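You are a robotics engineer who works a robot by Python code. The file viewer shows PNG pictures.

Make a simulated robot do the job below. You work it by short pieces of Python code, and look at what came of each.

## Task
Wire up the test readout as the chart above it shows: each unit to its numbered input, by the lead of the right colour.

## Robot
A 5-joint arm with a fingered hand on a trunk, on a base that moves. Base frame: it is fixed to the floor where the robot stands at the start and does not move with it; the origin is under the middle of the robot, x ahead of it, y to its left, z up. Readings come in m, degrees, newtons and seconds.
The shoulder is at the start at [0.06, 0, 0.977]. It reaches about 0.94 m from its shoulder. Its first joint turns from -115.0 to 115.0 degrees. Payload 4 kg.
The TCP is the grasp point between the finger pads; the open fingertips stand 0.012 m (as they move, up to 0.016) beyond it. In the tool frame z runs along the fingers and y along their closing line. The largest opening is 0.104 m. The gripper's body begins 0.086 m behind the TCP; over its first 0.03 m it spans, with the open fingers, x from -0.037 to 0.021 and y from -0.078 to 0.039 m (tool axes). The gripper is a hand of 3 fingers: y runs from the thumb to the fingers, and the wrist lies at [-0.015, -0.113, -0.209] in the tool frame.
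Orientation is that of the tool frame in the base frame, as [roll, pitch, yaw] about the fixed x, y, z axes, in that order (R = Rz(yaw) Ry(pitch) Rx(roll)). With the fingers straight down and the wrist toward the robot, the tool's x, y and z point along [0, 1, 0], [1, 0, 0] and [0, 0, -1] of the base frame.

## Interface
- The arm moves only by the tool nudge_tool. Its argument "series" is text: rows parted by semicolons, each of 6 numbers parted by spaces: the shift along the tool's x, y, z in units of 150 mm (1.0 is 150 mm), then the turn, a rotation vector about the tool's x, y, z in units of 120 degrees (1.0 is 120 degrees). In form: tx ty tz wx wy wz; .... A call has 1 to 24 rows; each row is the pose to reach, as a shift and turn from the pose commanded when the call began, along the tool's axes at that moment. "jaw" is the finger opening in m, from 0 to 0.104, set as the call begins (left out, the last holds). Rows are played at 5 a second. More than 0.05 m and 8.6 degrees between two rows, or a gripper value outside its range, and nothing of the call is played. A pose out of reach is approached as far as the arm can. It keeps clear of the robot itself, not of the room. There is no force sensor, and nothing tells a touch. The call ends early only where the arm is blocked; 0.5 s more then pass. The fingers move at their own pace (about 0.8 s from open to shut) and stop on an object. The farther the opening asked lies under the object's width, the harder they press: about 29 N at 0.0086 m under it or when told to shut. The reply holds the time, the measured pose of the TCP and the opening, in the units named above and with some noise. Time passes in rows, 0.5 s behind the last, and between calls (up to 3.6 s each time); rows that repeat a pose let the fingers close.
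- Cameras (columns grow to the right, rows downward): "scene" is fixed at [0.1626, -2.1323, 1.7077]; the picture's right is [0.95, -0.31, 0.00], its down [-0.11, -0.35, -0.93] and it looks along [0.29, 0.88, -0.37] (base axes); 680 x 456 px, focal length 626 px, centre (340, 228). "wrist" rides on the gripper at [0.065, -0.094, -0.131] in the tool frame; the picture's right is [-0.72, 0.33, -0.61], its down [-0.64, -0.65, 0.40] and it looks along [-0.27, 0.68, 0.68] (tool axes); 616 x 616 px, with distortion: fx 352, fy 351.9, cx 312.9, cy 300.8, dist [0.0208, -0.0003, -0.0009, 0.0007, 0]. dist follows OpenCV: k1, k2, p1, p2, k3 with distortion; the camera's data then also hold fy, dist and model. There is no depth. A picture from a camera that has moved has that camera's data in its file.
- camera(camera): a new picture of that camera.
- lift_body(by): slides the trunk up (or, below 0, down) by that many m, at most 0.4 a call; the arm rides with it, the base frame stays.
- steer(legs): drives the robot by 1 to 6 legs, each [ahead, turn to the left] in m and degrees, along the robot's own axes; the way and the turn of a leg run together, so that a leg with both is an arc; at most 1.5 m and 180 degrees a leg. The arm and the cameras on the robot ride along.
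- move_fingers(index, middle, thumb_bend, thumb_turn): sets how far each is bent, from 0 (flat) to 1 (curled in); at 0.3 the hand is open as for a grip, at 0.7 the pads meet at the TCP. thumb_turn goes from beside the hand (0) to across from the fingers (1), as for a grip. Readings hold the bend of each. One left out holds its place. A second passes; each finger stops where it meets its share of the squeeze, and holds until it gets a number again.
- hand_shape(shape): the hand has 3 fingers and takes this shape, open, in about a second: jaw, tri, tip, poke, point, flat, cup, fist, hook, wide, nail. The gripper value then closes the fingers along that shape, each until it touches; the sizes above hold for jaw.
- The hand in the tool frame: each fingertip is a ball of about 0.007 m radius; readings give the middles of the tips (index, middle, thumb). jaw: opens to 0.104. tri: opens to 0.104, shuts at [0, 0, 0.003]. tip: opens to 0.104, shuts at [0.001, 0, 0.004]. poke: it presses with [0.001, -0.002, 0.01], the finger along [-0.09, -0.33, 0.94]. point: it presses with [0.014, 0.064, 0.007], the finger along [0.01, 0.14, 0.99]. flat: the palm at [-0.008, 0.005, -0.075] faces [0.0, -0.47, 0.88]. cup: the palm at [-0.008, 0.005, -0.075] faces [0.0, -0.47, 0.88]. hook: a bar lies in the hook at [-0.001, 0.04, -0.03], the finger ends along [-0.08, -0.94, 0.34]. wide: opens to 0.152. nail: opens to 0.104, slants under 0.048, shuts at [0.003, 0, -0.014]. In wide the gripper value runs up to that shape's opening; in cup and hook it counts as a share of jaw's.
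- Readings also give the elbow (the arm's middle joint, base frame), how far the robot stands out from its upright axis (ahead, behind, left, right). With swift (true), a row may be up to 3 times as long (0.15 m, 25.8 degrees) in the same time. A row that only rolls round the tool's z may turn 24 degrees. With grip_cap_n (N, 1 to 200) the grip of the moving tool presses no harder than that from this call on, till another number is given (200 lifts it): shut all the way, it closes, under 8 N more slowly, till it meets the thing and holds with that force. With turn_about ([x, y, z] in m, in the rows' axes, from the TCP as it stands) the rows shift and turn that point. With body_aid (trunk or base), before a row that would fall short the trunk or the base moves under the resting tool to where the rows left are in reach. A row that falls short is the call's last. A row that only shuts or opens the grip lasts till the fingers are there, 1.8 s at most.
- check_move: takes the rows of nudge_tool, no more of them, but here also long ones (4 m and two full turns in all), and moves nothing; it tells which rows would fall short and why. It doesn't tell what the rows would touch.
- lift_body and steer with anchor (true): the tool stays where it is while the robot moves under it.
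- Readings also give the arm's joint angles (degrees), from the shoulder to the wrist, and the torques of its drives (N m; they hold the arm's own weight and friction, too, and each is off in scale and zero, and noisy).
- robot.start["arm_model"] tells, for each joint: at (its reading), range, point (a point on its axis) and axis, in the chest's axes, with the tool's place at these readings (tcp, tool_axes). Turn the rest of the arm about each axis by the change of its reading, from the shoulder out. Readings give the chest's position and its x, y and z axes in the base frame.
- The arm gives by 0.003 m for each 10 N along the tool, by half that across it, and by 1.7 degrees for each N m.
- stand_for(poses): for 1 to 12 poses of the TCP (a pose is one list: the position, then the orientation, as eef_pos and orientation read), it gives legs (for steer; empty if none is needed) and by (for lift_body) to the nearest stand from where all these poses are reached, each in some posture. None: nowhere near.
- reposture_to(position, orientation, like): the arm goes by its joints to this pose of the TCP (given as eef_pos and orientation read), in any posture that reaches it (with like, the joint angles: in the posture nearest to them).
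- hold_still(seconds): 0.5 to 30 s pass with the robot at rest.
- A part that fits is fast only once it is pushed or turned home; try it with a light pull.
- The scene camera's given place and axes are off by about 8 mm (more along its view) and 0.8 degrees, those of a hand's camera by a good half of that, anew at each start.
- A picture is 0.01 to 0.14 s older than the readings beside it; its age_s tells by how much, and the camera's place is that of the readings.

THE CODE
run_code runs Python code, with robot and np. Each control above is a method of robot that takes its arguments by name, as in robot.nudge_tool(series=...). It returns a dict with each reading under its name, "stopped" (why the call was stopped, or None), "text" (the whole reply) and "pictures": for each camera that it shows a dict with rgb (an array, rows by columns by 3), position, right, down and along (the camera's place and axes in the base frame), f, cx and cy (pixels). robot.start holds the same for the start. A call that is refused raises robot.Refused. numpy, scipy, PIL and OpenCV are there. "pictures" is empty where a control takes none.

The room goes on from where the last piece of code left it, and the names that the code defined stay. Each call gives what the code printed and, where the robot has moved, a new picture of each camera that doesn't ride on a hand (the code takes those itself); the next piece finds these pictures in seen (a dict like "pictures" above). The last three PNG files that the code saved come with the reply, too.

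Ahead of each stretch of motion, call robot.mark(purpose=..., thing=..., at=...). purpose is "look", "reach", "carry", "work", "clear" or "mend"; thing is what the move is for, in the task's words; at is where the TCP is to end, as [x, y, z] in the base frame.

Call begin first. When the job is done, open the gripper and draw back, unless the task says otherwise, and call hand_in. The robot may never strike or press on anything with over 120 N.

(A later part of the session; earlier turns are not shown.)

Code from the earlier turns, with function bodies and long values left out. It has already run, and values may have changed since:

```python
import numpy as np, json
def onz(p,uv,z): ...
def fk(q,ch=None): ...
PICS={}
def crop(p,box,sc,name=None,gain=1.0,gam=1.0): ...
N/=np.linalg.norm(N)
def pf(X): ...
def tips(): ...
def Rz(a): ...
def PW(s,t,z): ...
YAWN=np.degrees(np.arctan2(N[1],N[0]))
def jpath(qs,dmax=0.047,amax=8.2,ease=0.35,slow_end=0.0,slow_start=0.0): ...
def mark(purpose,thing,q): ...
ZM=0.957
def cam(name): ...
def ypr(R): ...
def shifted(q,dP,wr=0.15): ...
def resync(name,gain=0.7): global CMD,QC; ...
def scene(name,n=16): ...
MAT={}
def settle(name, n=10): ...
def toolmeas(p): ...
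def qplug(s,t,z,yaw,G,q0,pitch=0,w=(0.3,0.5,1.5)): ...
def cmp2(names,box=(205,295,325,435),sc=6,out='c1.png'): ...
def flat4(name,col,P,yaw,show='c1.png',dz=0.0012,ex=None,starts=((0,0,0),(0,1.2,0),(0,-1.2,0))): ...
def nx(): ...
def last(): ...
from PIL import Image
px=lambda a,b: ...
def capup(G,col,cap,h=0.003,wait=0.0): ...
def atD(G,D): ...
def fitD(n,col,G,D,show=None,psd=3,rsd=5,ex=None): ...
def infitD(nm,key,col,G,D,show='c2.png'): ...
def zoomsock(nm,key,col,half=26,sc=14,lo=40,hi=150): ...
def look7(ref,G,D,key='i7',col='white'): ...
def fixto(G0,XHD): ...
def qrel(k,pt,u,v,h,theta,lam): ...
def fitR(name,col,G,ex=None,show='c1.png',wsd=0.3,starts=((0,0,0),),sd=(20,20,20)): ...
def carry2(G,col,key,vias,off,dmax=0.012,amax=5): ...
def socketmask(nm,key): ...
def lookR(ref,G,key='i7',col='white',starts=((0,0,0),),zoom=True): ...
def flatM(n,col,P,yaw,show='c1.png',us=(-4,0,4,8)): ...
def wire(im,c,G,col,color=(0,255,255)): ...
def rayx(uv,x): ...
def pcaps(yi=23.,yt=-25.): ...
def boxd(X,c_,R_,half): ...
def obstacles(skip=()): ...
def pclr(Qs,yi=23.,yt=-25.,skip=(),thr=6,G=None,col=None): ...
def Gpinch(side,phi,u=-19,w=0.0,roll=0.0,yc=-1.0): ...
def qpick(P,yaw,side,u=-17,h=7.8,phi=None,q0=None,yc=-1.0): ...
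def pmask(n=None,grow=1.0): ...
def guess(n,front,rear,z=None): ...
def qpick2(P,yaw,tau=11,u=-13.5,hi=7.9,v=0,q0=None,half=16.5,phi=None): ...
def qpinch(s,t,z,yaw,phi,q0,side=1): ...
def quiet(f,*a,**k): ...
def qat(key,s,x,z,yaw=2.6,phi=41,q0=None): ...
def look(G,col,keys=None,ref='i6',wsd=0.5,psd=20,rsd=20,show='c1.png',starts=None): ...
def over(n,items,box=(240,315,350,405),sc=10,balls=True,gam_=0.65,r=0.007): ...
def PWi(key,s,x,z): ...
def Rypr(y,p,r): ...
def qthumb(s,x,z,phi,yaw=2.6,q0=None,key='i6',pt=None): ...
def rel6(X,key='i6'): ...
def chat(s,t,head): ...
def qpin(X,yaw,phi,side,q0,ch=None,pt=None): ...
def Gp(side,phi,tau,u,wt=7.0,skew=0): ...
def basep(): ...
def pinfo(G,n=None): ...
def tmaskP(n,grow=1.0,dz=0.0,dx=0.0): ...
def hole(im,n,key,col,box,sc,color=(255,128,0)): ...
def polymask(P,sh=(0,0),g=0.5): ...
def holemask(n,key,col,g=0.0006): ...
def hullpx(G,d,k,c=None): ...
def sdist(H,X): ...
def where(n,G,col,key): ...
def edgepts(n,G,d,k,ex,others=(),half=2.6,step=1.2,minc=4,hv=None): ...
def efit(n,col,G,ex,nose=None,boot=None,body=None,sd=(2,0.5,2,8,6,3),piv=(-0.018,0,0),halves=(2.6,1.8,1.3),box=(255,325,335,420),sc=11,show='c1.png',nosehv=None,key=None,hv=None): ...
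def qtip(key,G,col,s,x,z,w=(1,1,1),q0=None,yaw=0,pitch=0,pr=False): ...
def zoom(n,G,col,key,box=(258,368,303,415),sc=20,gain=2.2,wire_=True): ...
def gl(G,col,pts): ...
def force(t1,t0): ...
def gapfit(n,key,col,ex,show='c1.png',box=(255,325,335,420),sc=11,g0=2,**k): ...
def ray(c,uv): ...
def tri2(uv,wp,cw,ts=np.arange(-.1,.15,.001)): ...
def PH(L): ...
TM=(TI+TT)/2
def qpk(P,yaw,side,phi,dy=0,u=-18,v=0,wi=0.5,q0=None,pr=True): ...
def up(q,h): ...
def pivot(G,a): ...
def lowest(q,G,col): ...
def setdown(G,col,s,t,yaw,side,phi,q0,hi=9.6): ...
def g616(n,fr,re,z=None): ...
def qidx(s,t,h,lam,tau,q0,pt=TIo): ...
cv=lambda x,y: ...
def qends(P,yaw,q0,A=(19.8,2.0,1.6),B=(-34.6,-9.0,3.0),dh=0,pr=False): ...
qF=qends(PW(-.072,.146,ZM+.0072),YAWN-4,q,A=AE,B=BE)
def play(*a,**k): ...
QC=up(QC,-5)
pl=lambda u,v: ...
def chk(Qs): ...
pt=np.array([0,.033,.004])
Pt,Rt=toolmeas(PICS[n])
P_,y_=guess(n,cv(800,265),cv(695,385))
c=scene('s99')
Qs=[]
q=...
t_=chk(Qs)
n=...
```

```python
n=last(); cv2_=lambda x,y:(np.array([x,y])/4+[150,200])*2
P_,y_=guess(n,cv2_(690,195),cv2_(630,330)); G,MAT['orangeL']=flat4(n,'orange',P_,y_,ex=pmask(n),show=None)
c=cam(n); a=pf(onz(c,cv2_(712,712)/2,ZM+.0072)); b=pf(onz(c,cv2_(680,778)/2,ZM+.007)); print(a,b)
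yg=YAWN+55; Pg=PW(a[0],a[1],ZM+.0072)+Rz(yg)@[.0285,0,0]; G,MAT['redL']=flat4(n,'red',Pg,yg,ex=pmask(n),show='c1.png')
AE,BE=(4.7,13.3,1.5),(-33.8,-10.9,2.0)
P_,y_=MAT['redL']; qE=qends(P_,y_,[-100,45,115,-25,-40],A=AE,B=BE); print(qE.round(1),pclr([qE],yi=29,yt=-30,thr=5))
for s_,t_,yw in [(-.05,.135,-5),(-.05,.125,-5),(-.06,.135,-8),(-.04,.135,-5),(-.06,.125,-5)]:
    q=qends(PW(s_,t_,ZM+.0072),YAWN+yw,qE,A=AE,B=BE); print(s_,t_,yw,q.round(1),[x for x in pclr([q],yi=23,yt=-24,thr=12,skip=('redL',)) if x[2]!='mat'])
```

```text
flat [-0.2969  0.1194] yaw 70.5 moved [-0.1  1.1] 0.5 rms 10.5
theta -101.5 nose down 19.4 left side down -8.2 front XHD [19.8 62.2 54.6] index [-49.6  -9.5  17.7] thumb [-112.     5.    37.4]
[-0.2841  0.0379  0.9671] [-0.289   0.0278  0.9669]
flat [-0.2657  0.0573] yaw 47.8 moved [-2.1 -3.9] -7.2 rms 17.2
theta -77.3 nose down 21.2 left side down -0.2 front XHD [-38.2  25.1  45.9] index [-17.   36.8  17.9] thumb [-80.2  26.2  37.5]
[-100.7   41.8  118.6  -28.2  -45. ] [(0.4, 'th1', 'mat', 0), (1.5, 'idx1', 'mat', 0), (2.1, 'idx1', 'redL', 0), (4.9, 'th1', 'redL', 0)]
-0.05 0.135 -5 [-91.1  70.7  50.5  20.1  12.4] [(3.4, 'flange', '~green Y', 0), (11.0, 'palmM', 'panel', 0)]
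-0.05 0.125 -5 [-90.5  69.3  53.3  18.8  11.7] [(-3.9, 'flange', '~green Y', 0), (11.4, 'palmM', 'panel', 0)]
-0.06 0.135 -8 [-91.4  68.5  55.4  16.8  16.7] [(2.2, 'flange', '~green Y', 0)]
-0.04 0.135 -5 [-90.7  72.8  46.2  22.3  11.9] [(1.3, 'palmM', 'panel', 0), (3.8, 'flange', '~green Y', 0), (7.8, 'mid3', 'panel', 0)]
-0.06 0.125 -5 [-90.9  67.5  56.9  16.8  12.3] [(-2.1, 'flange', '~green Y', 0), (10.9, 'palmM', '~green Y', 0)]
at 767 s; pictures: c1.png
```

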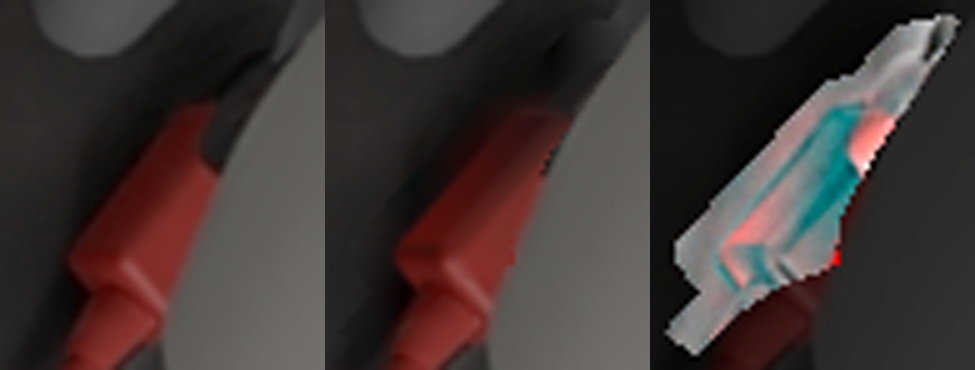

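```python
MAT['redL']=(P_,y_+2); P_,y_=MAT['redL']; resync(last(),0.7); qE=qends(P_,y_,qE,A=AE,B=BE); qH=up(qE,14)
Qs=jpath([QC,qH],slow_end=.01); t_=chk(Qs); print(len(Qs),t_,pclr(Qs,yi=29,yt=-30,thr=4))
if t_.startswith('every'):
    mark('reach','red plug',qE); play(Qs,jaw=.044); n=nx(); settle(n); print(n,tips())
    G,(P2,y2)=flat4(n,'red',*MAT['redL'],ex=pmask(n),show='c1.png')
    Image.fromarray(over(n,[((P2,Rz(y2)),'red',(0,255,255))],box=(200,280,350,440),sc=6)).save('c2.png')
```

```text
7 every row is in reach
fingertips at the last pose, as now bent (base frame): [[0.518, 0.136, 0.983], [0.496, 0.099, 1.03], [0.516, 0.069, 0.983]] []
t 769.4 rows 7 stopped None | err mm [-0.3 -0.3  0.7] deg [-0.    0.23 -0.12] | q [-100.9   39.9  120.   -29.1  -47.6] gap 0.0445
w401 [[-0.0003  0.0286  0.0039]
 [-0.0088 -0.0039 -0.0474]
 [-0.0002 -0.0301  0.003 ]]
flat [-0.2663  0.0585] yaw 51.3 moved [0.6 1.3] 1.5 rms 11.0
theta -49.4 nose down 48.9 left side down -3.5 front XHD [ 2.5 -3.8 24.4] index [10.2 15.3 16.6] thumb [-40.1 -14.9  16.5]
at 769 s; pictures: scene, c1.png, c2.png
```

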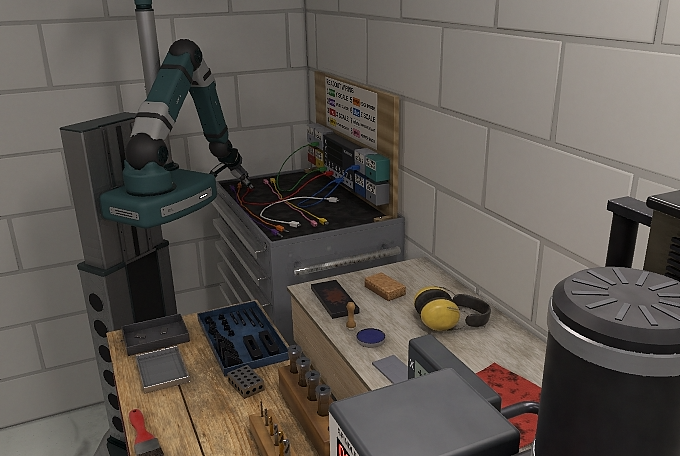

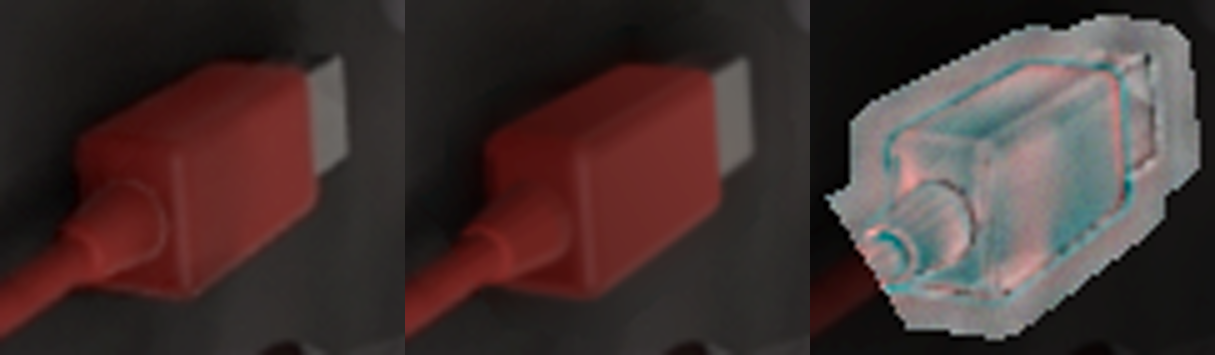

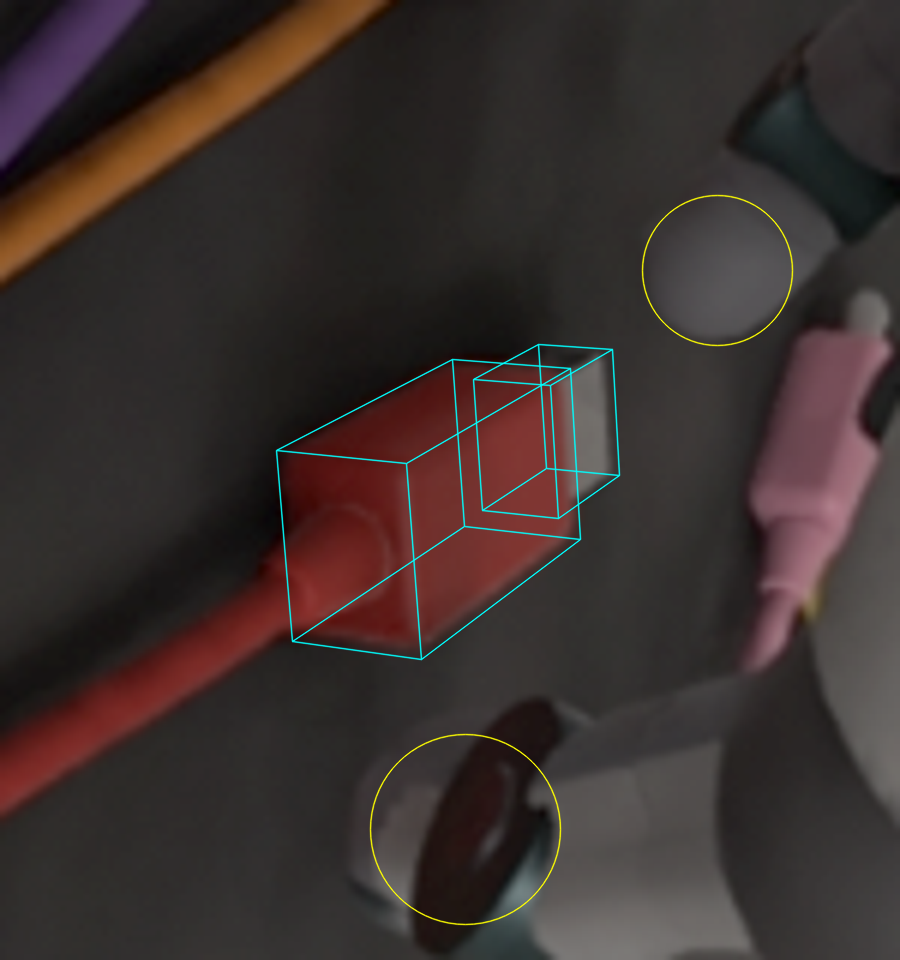

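```python
MAT['redL']=(P2,y2); d_=Rz(y2)@[0,.0009,0]
q1=shifted(QC,d_+[0,0,-.009]); q2=shifted(QC,d_+[0,0,-.0153]); play([q1,q2]); play([q2],jaw=0.0,cap=7,hold=2); n=nx(); settle(n); print(n,tips())
G,(P3,y3)=flat4(n,'red',P2,y2,ex=pmask(n),show=None)
Image.fromarray(over(n,[((P3,Rz(y3)),'red',(0,255,255))],box=(220,300,350,440),sc=7)).save('c2.png')
```

```text
t 770.1 rows 2 stopped None | err mm [-0.7 -0.4  1. ] deg [-0.01  0.22 -0.15] | q [-101.    42.2  119.3  -30.7  -47.5] gap 0.0447
t 772.2 rows 3 stopped None | err mm [-0.8 -1.4  1.1] deg [-0.05  0.25 -0.15] | q [-101.    42.2  119.4  -30.7  -47.5] gap 0.0186
w402 [[ 0.0009  0.0136  0.0029]
 [-0.0079 -0.0032 -0.0544]
 [-0.0002 -0.014   0.0015]]
flat [-0.2664  0.0596] yaw 52.6 moved [0.8 0.7] 1.3 rms 19.2
theta -51.4 nose down 48.8 left side down -4.4 front XHD [-6.6  4.2 15.9] index [-4.6  9.2  1.9] thumb [-28.4  -4.8   3.3]
at 772 s; pictures: scene, c2.png
```

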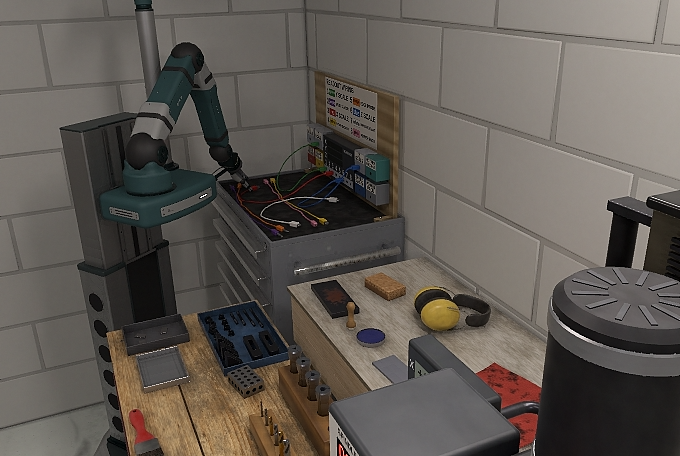

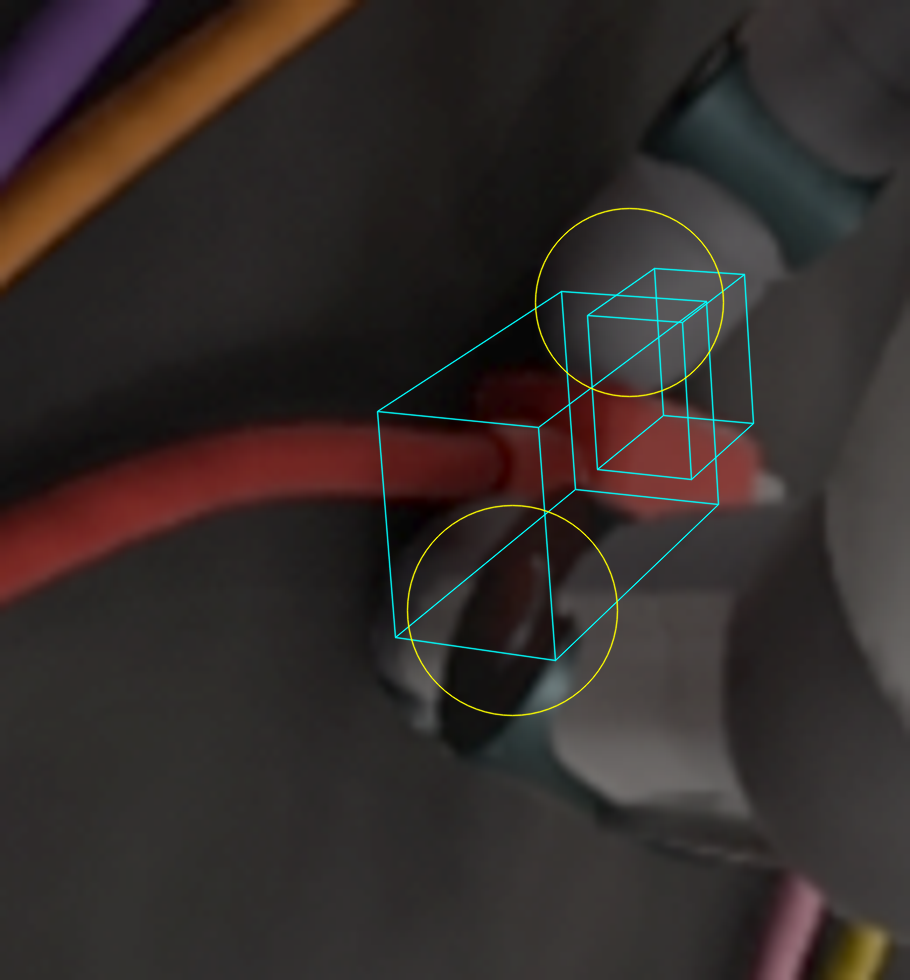

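```python
n=last(); Pt,Rt=toolmeas(PICS[n]); print(Rz(YAWN).T@Rt)
yg=YAWN-4; Pm=Pt+Rt@TM; Pg=Pm+Rz(yg)@[.018,0,0]; Pg[2]=ZM+.0072
ex=tmaskP(n)
G0=(Rt.T@(Pg-Pt),Rt.T@Rz(yg))
crop(PICS[n],(260,325,345,400),12,'c2.png',gam=.55)
G,(P3,y3)=flat4(n,'red',Pg,yg,ex=pmask(n),show='c1.png')
c=scene('s100'); crop(c,(205,150,325,230),8,'c3.png',gam=.7)
```

```text
[[-0.8225  0.1255  0.5547]
 [ 0.112   0.992  -0.0585]
 [-0.5576  0.014  -0.83  ]]
flat [-0.2548  0.0557] yaw 22.6 moved [ 4. 10.] 26.6 rms 20.3
theta -8.2 nose down 43.7 left side down 18.0 front XHD [-16.5  -1.7  19.8] index [-17.8  13.7   1.9] thumb [-31.4 -10.3   3.3]
at 772 s; pictures: c2.png, c1.png, c3.png
```

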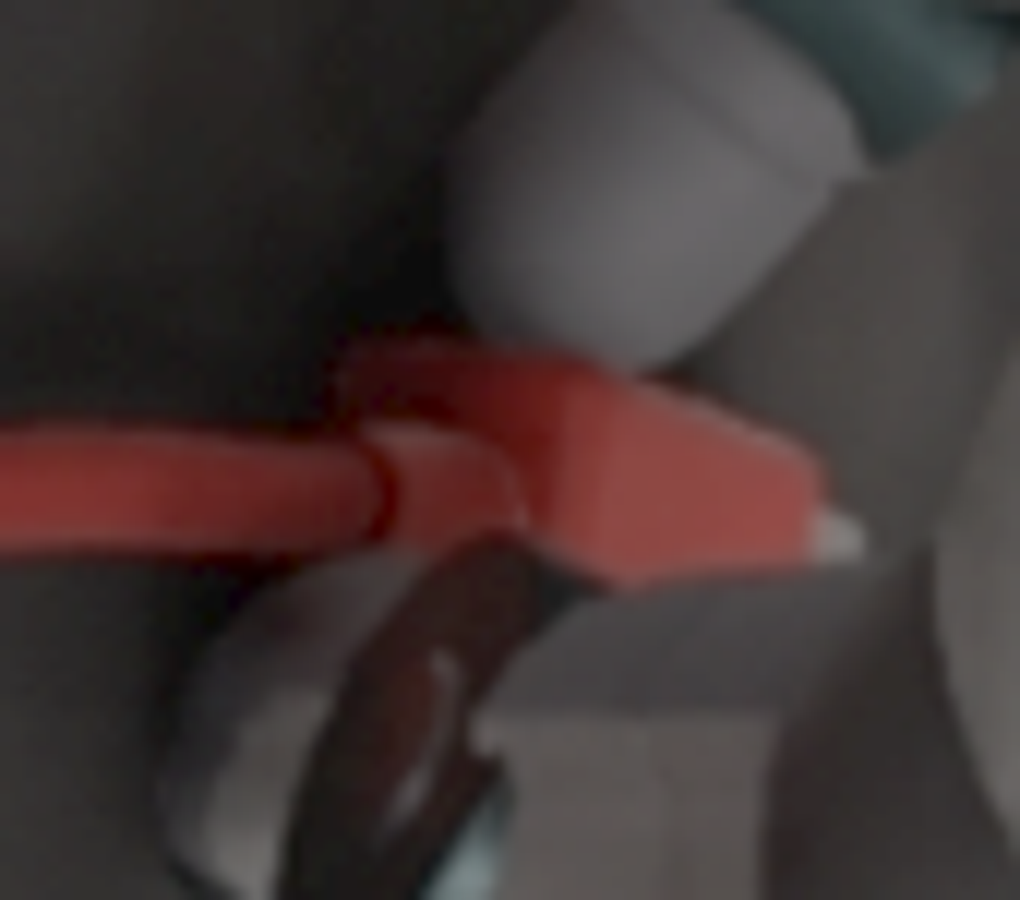

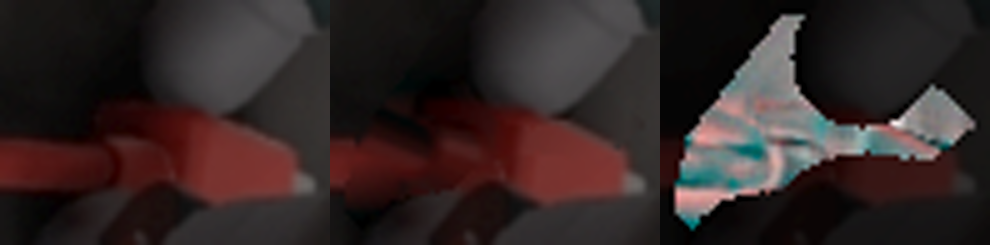

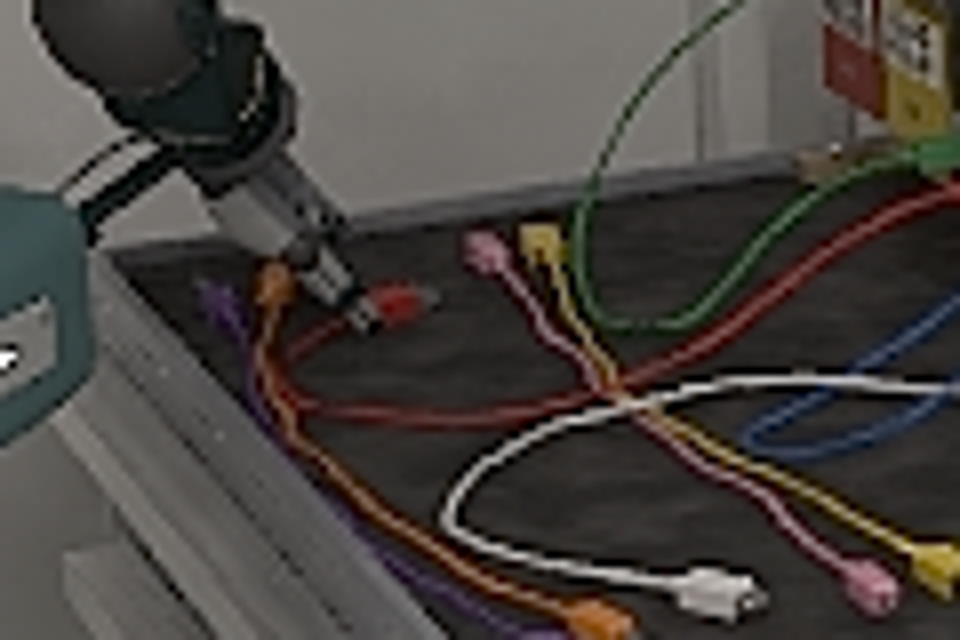

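```python
U=lambda L,box=(260,325),sc=12:np.array(L,float)/sc+box-.5
body=U([(350,345),(420,341),(500,345),(560,352),(660,382),(720,408),(780,438),(815,475),(338,380),(340,405)])
nose=U([(835,513),(858,530),(864,548)]); boot=U([(400,424),(450,424),(385,548)])
Gn=efit(n,'red',G,np.ones((616,616),np.uint8),body=body,nose=nose,boot=None,sd=(5,3,1,3,3,12),box=(260,325,345,400),sc=12,halves=(1,))
print(ypr(Rz(YAWN).T@Rt@Gn[1]), pf(Pt+Rt@Gn[0])-[0,0,ZM])
```

```text
efit [ 2.7 -1.1  0.3 -0.7 -0.1  1.4  0. ] sd [1.9 0.3 0.9 2.1 0.7 0.6 0.2] n 10 3 rms px 0.32
tau -1.7  phi 34.3 skew 31.2 index [-20.1  14.8   1.8] thumb [-34.3  -8.9   2.8]
[24.  -0.1 -0.7] [-0.2521  0.0561  0.0076]
at 772 s; pictures: c1.png
```

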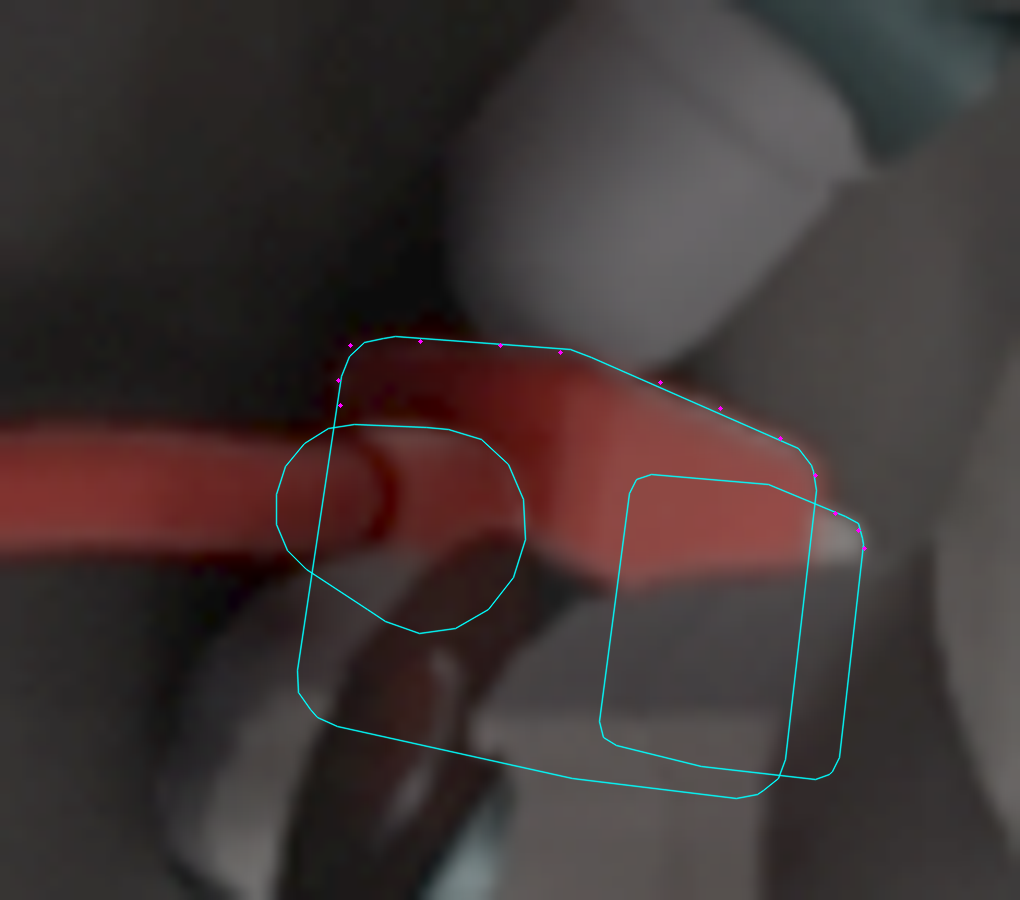

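```python
GE=Gn; Qs=[shifted(QC,a*N+[0,0,h]) for a,h in [(0.001,.004),(.003,.009),(.006,.015)]]; t_=chk(Qs); print(t_)
if t_.startswith('every'):
    mark('carry','red plug',qF); play(Qs); n=nx(); settle(n); print(n,tips())
    cmp2(['w402',n],box=(240,300,360,430),sc=6)
```

```text
every row is in reach
fingertips at the last pose, as now bent (base frame): [[0.521, 0.119, 0.983], [0.496, 0.1, 1.036], [0.521, 0.091, 0.984]]
t 773.3 rows 3 stopped None | err mm [ 0.2 -0.9  1.2] deg [0.01 0.   0.12] | q [-100.5   40.2  119.2  -28.7  -48.2] gap 0.0146
w403 [[ 0.0012  0.012   0.0036]
 [-0.0073 -0.0033 -0.0541]
 [-0.0002 -0.014   0.0015]]
at 773 s; pictures: scene, c1.png
```

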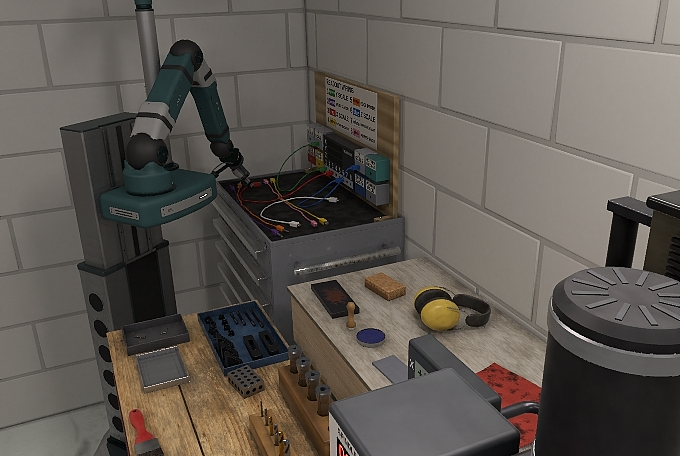

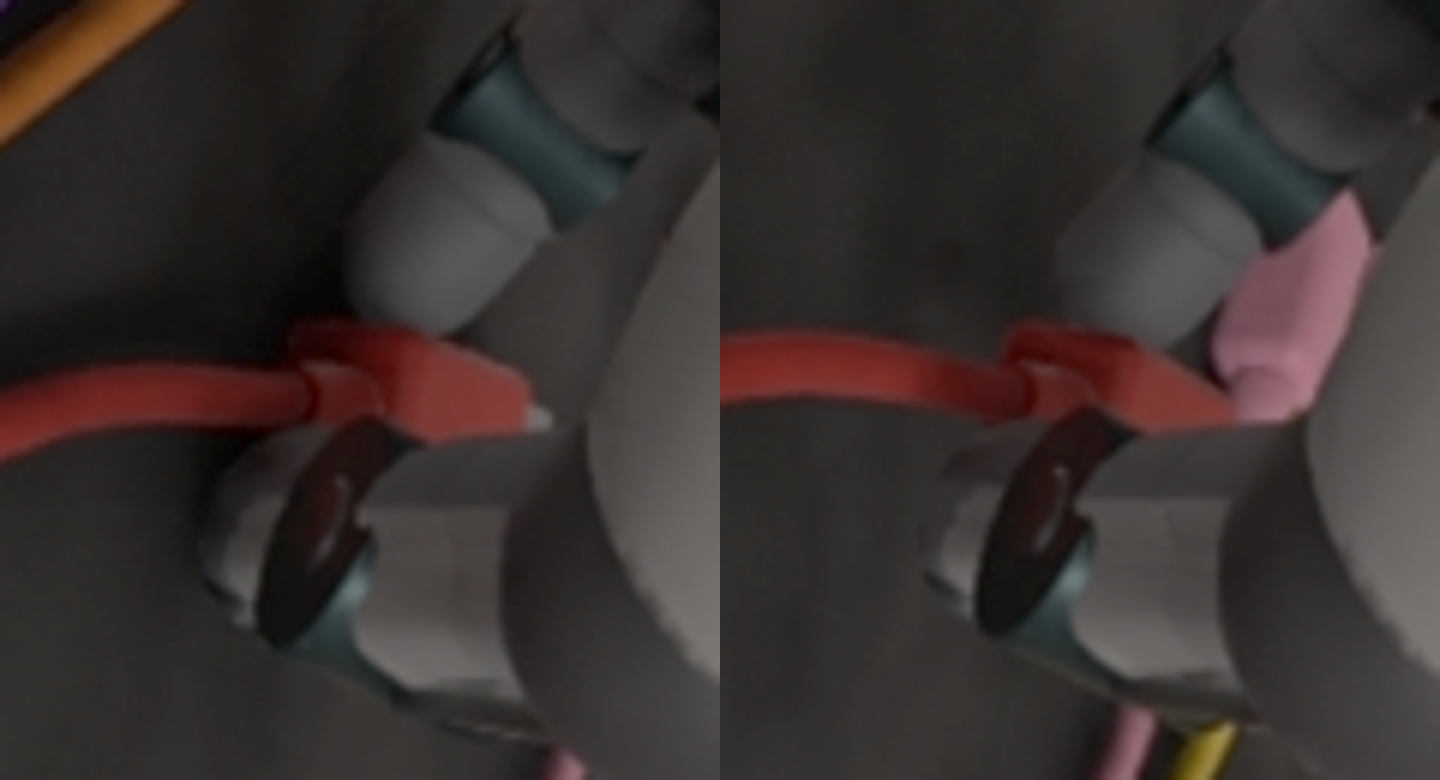

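```python
n=last(); U=lambda L:(np.array(L,float)-[720,0])/6+[240,300]-.5
body=U([(1018,322),(1060,327),(1100,335),(1135,342),(1170,365),(1210,392),(1232,410),(1005,340),(1000,355)])
Gn=efit(n,'red',GE,np.ones((616,616),np.uint8),body=body,sd=(3,1.5,1,5,6,10),box=(260,325,345,400),sc=12,halves=(1,))
Pt,Rt=toolmeas(PICS[n]); print(ypr(Rz(YAWN).T@Rt@Gn[1]), pf(Pt+Rt@Gn[0])-[0,0,ZM]); GE=Gn
resync(n,0.7); W=[QC]; q=QC
for s_,t_,yc,h in [(-.255,.075,-8,38),(-.20,.125,-14,48),(-.135,.145,-23,42),(-.082,.138,-29,16)]:
    X=PW(s_,t_,ZM+h/1000); q=quiet(qidx,s_,t_,h,yc+90,2,q,pt=TM); W.append(q); print(q.round(1),ypr(Rz(YAWN).T@fk(q)[1]@GE[1]))
Qs=jpath(W,dmax=.025,amax=6,slow_start=.008,slow_end=.008); print(len(Qs),pclr(Qs,yi=13,yt=-14,thr=10,skip=('redL',),G=GE,col='red'),chk(Qs))
```

```text
efit [-1.5 -1.4 -0.5  3.1  1.3 -4.1 -0. ] sd [1.7 0.3 0.8 2.8 2.7 2.1 0.2] n 9 0 rms px 0.21
tau 0.9  phi 35.7 skew 27.1 index [-20.4  14.6   0.6] thumb [-32.3  -8.4   3.5]
[19.9  0.9  2.1] [-0.2459  0.0525  0.0215]
[-101.1   40.3  110.7  -16.   -46.1] [19.   5.5  1.4]
[-100.2   47.6   90.8   -0.1  -38.8] [13.2 10.7  4.1]
[-97.2  57.9  69.8  13.3 -30.7] [ 4.6 16.   6.9]
[-93.9  68.   53.7  20.2 -27.1] [-1.1 18.1  8.1]
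12 [(-0.5, 'plug', 'mat', 11), (0.2, 'nose', 'mat', 11), (7.5, 'idx1', 'mat', 11), (8.2, 'th1', 'mat', 11)] every row is in reach
fingertips at the last pose, as now bent (base frame): [[0.705, 0.226, 0.974], [0.693, 0.217, 1.033], [0.695, 0.202, 0.977]]
at 773 s; pictures: scene, c1.png
```

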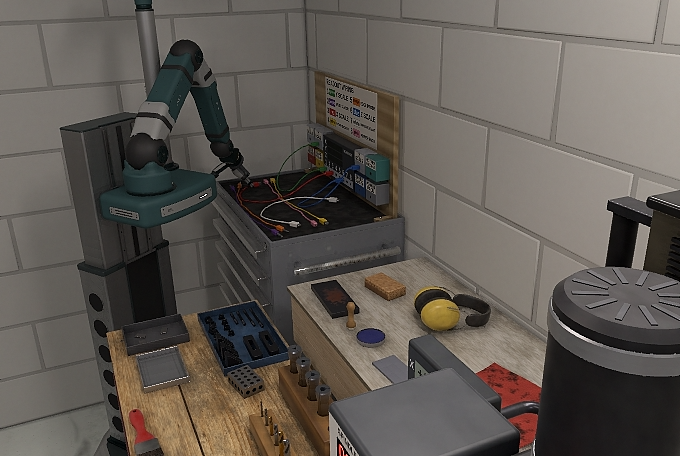

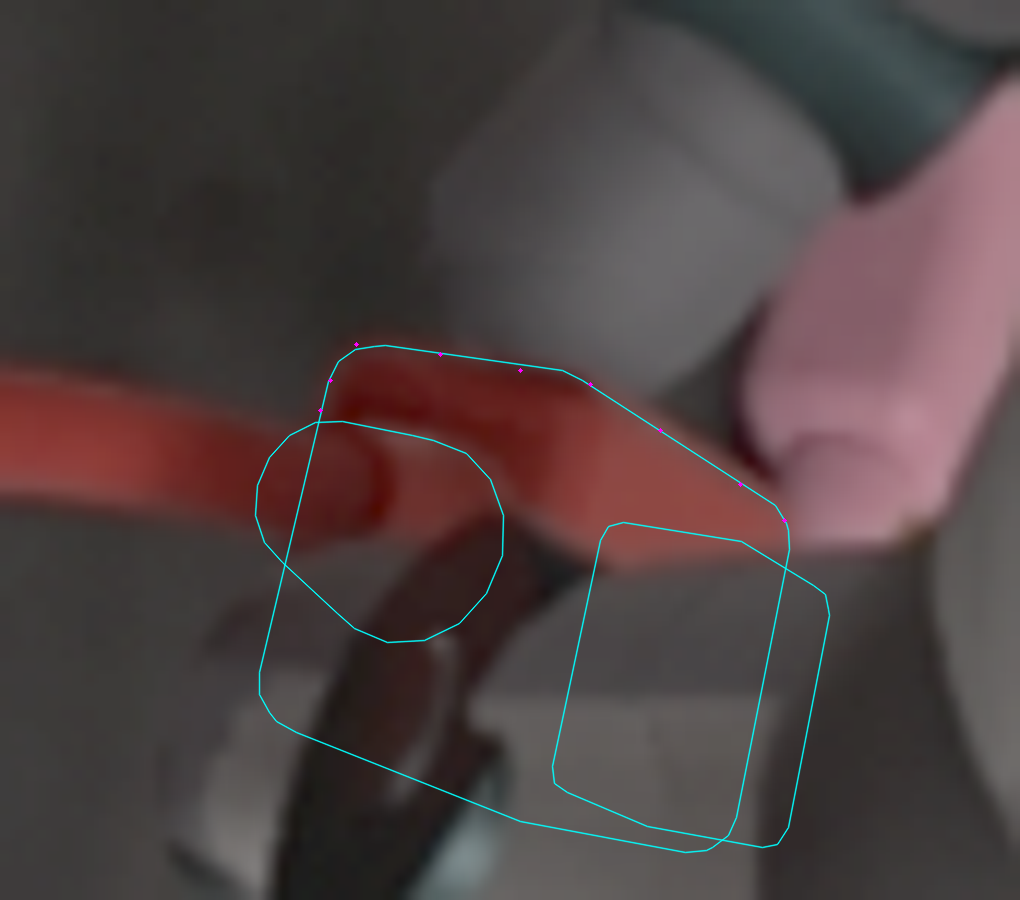

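```python
W=[QC]; q=QC
for s_,t_,yw,h in [(-.228,.083,19,34),(-.172,.13,13,44),(-.108,.146,5,36),(-.055,.134,-4,13)]:
    q,e=qplug(s_,t_,ZM+h/1000,yw,GE,q,w=(.7,.7,1.5)); W.append(q); print(q.round(1),ypr(Rz(YAWN).T@fk(q)[1]@GE[1]),round(lowest(q,GE,'red'),1))
Qs=jpath(W,dmax=.025,amax=6,slow_start=.008,slow_end=.008); t_=chk(Qs); print(len(Qs),pclr(Qs,yi=13,yt=-14,thr=10,skip=('redL',),G=GE,col='red'),t_)
if t_.startswith('every'):
    mark('carry','red plug',Qs[-1]); play(Qs); n=nx(); settle(n); print(n,tips())
    crop(PICS[n],(150,260,400,510),4,'c2.png',gam=.7); c=scene('s101'); crop(c,(205,130,365,230),7,'c1.png',gam=.7)
```

```text
[-101.2   41.1  112.7  -22.8  -47. ] [19.8  1.5  2.7] 27.7
[-100.2   47.1   95.4  -10.7  -40.9] [15.   4.4  6.3] 37.4
[-97.3  55.8  77.7  -0.2 -34.9] [8.4 8.1 9.2] 29.4
[-93.7  64.5  62.6   8.4 -28.6] [ 0.8 12.5 11.6] 5.8
12 [(5.9, 'plug', 'mat', 11), (7.9, 'nose', 'mat', 11)] every row is in reach
fingertips at the last pose, as now bent (base frame): [[0.707, 0.225, 0.98], [0.69, 0.212, 1.037], [0.698, 0.2, 0.981]]
t 776.1 rows 12 stopped None | err mm [ 0.3 -1.6 -1. ] deg [ 0.25  0.22 -0.36] | q [-93.7  64.6  62.6   8.2 -28.1] gap 0.0145
w404 [[-0.0001  0.0117  0.0027]
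 [-0.0073 -0.0033 -0.0541]
 [ 0.0001 -0.0127  0.0015]]
at 776 s; pictures: scene, c2.png, c1.png
```

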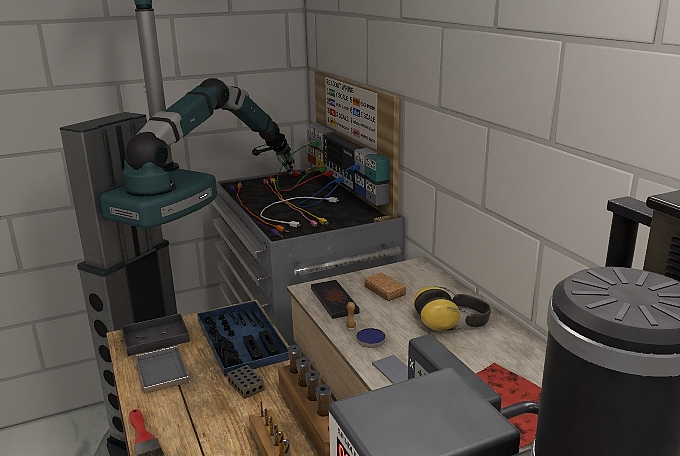

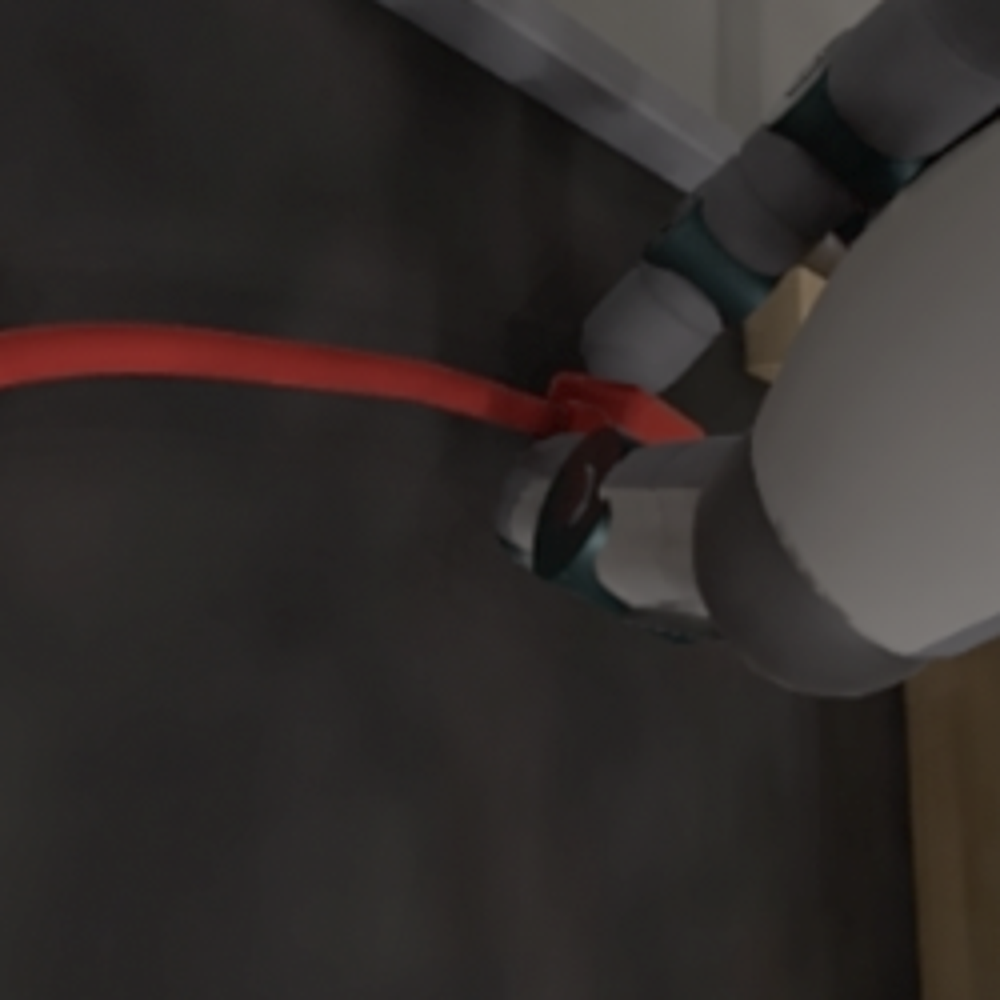

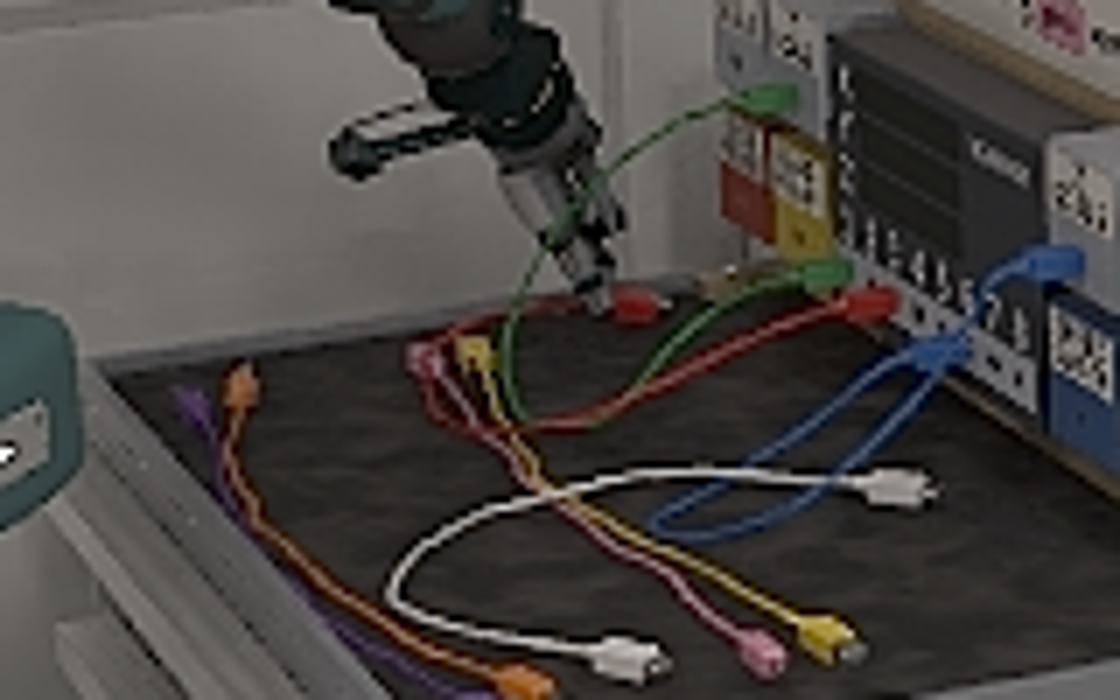

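```python
play([up(QC,-3.5)]); 
mark('clear','red plug',up(QC,20)); play([QC],jaw=.034,hold=1)
qP=quiet(qpk,PW(-.055,.134,ZM+.0072),YAWN+3,-1,48,u=-18,wi=1.6,q0=QC); qH=up(qP,20)
Qs=jpath([QC,up(QC,14),qH],slow_start=.008); print(pclr(Qs,yi=24,yt=-25,thr=5,skip=('redL',)),chk(Qs))
play(Qs); n=nx(); settle(n); print(n,tips())
crop(PICS[n],(150,260,400,510),4,'c2.png',gam=.7); c=scene('s102'); crop(c,(205,130,365,230),7,'c1.png',gam=.7)
```

```text
t 776.6 rows 1 stopped None | err mm [ 0.2 -1.5 -0.8] deg [ 0.31  0.15 -0.34] | q [-93.7  65.   62.5   7.9 -28.2] gap 0.0145
t 777.9 rows 2 stopped None | err mm [ 0.2 -1.5 -0.7] deg [ 0.25  0.13 -0.31] | q [-93.7  65.   62.5   7.9 -28.2] gap 0.0353
[] every row is in reach
fingertips at the last pose, as now bent (base frame): [[0.707, 0.234, 0.986], [0.677, 0.211, 1.033], [0.713, 0.187, 0.998]]
t 779.9 rows 8 stopped None | err mm [ 0.  -1.4 -0.7] deg [-0.04  0.13 -0.1 ] | q [-95.2  61.9  70.2  -0.9 -73.7] gap 0.035
settled after 2
w405 [[ 0.0002  0.0236  0.0045]
 [-0.0093 -0.0046 -0.0469]
 [ 0.0005 -0.0256  0.003 ]]
at 780 s; pictures: scene, c2.png, c1.png
```

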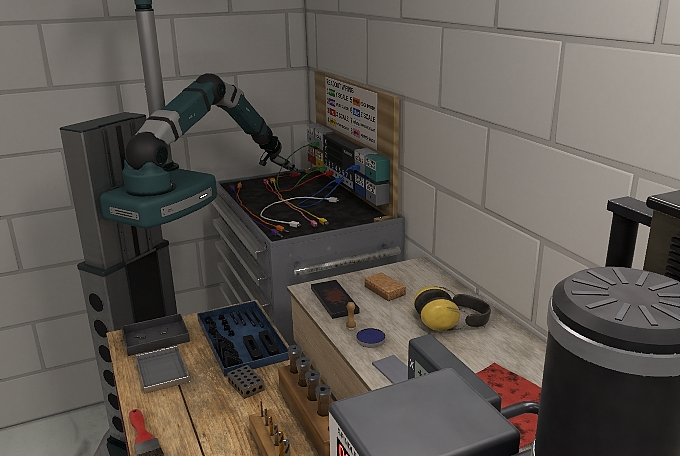

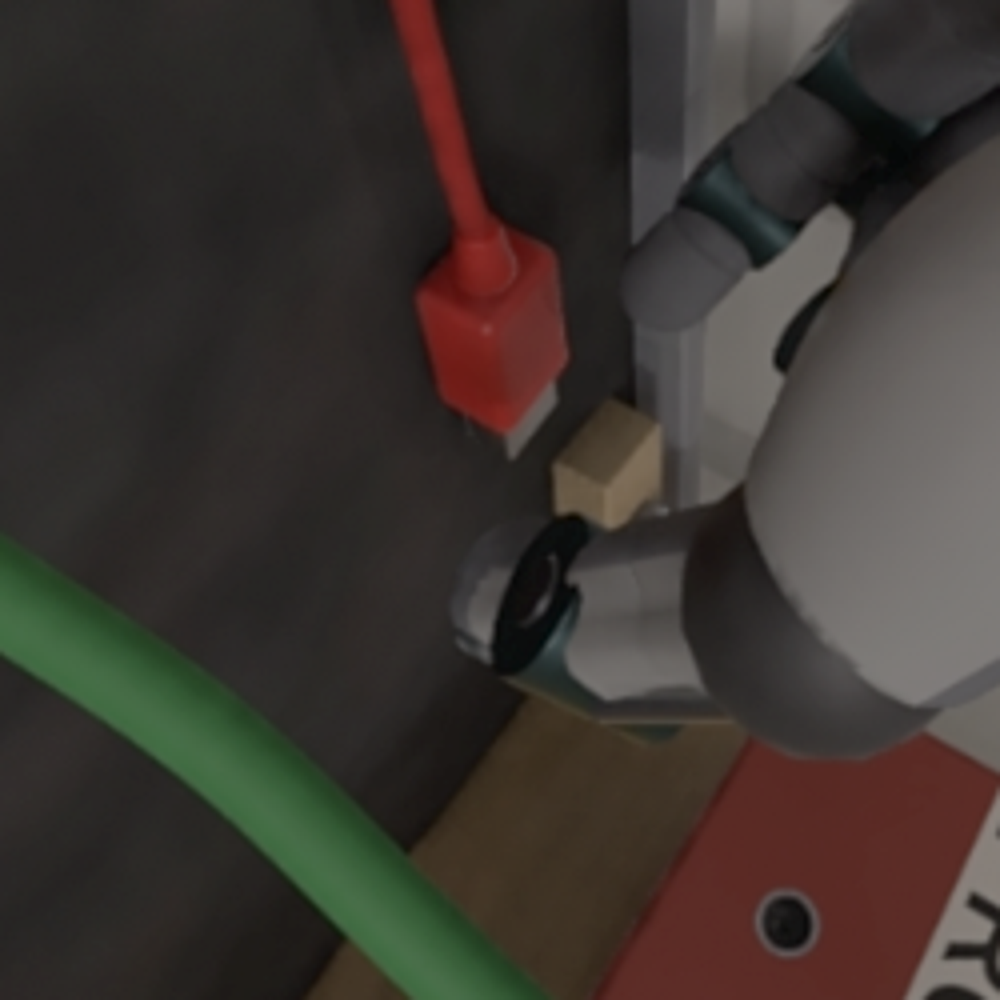

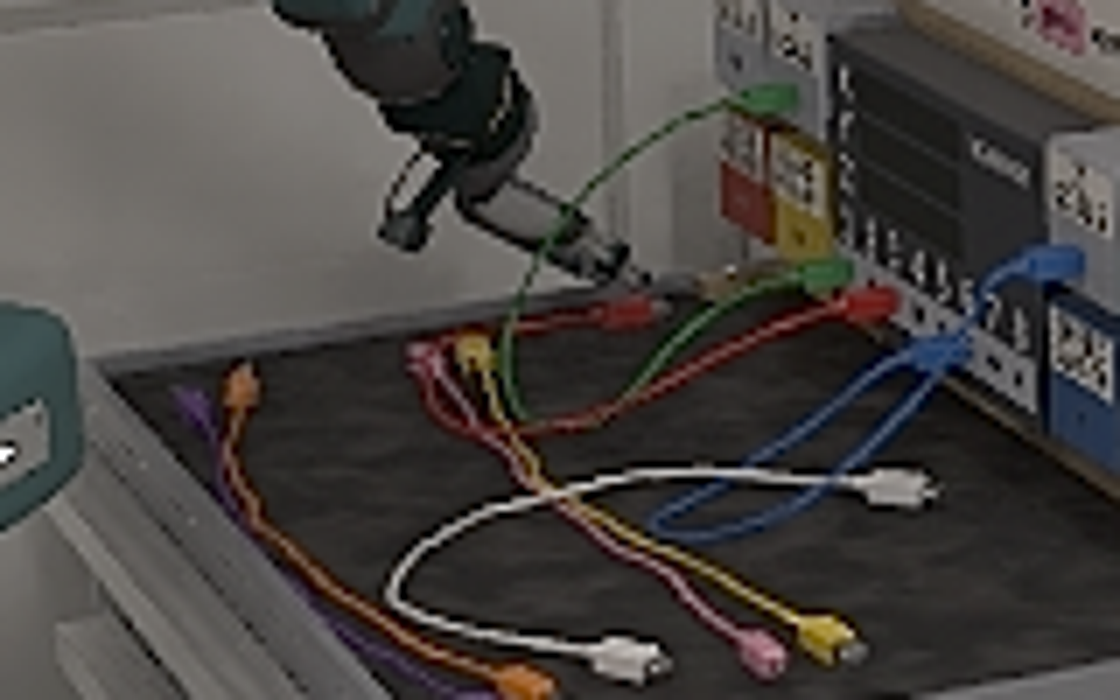

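```python
n=last(); P_,y_=guess(n,cv(510,385),cv(487,275)); print(pf(P_),y_-YAWN); G,MAT['redL']=flat4(n,'red',P_,YAWN+0,ex=pmask(n),show='c1.png')
crop(PICS[n],(0,0,616,616),2,'c3.png',gam=.7)
P_,y_=MAT['redL']
for phi,dy in ((64,0),(64,3),(62,6)): q=qpk(P_,y_,-1,phi,dy=dy,u=-18,wi=1.4,q0=QC); print(pclr([q],yi=20,yt=-21,thr=6,skip=('redL',)))
```

```text
[-0.0517  0.144   0.9671] 5.327678205601315
flat [-0.0529  0.1433] yaw 6.5 moved [-1.2 -0.7] 6.5 rms 12.2
theta 30.0 nose down 38.3 left side down 25.3 front XHD [ 2.6 -7.9 35.2] index [-18.6  14.4  18.2] thumb [-22.9 -33.1  30.2]
q [-96.   65.7  75.9 -23.1 -85. ] tau 13.0 index [-17.3  13.    1.4] thumb [-18.7 -13.    8.2]
[(-0.2, 'idx1', 'mat', 0), (3.5, 'idx2', 'mat', 0)]
q [-96.1  65.2  74.8 -18.2 -90.7] tau 19.0 index [-18.   12.6   1.4] thumb [-18.  -12.6  10.9]
[(-0.9, 'idx1', 'mat', 0), (2.5, 'idx2', 'mat', 0)]
q [-96.2  64.8  73.  -11.8 -94.6] tau 23.9 index [-18.6  12.1   1.4] thumb [-17.4 -12.1  13. ]
[(-1.5, 'idx1', 'mat', 0), (2.2, 'idx2', 'mat', 0)]
at 780 s; pictures: c1.png, c3.png
```

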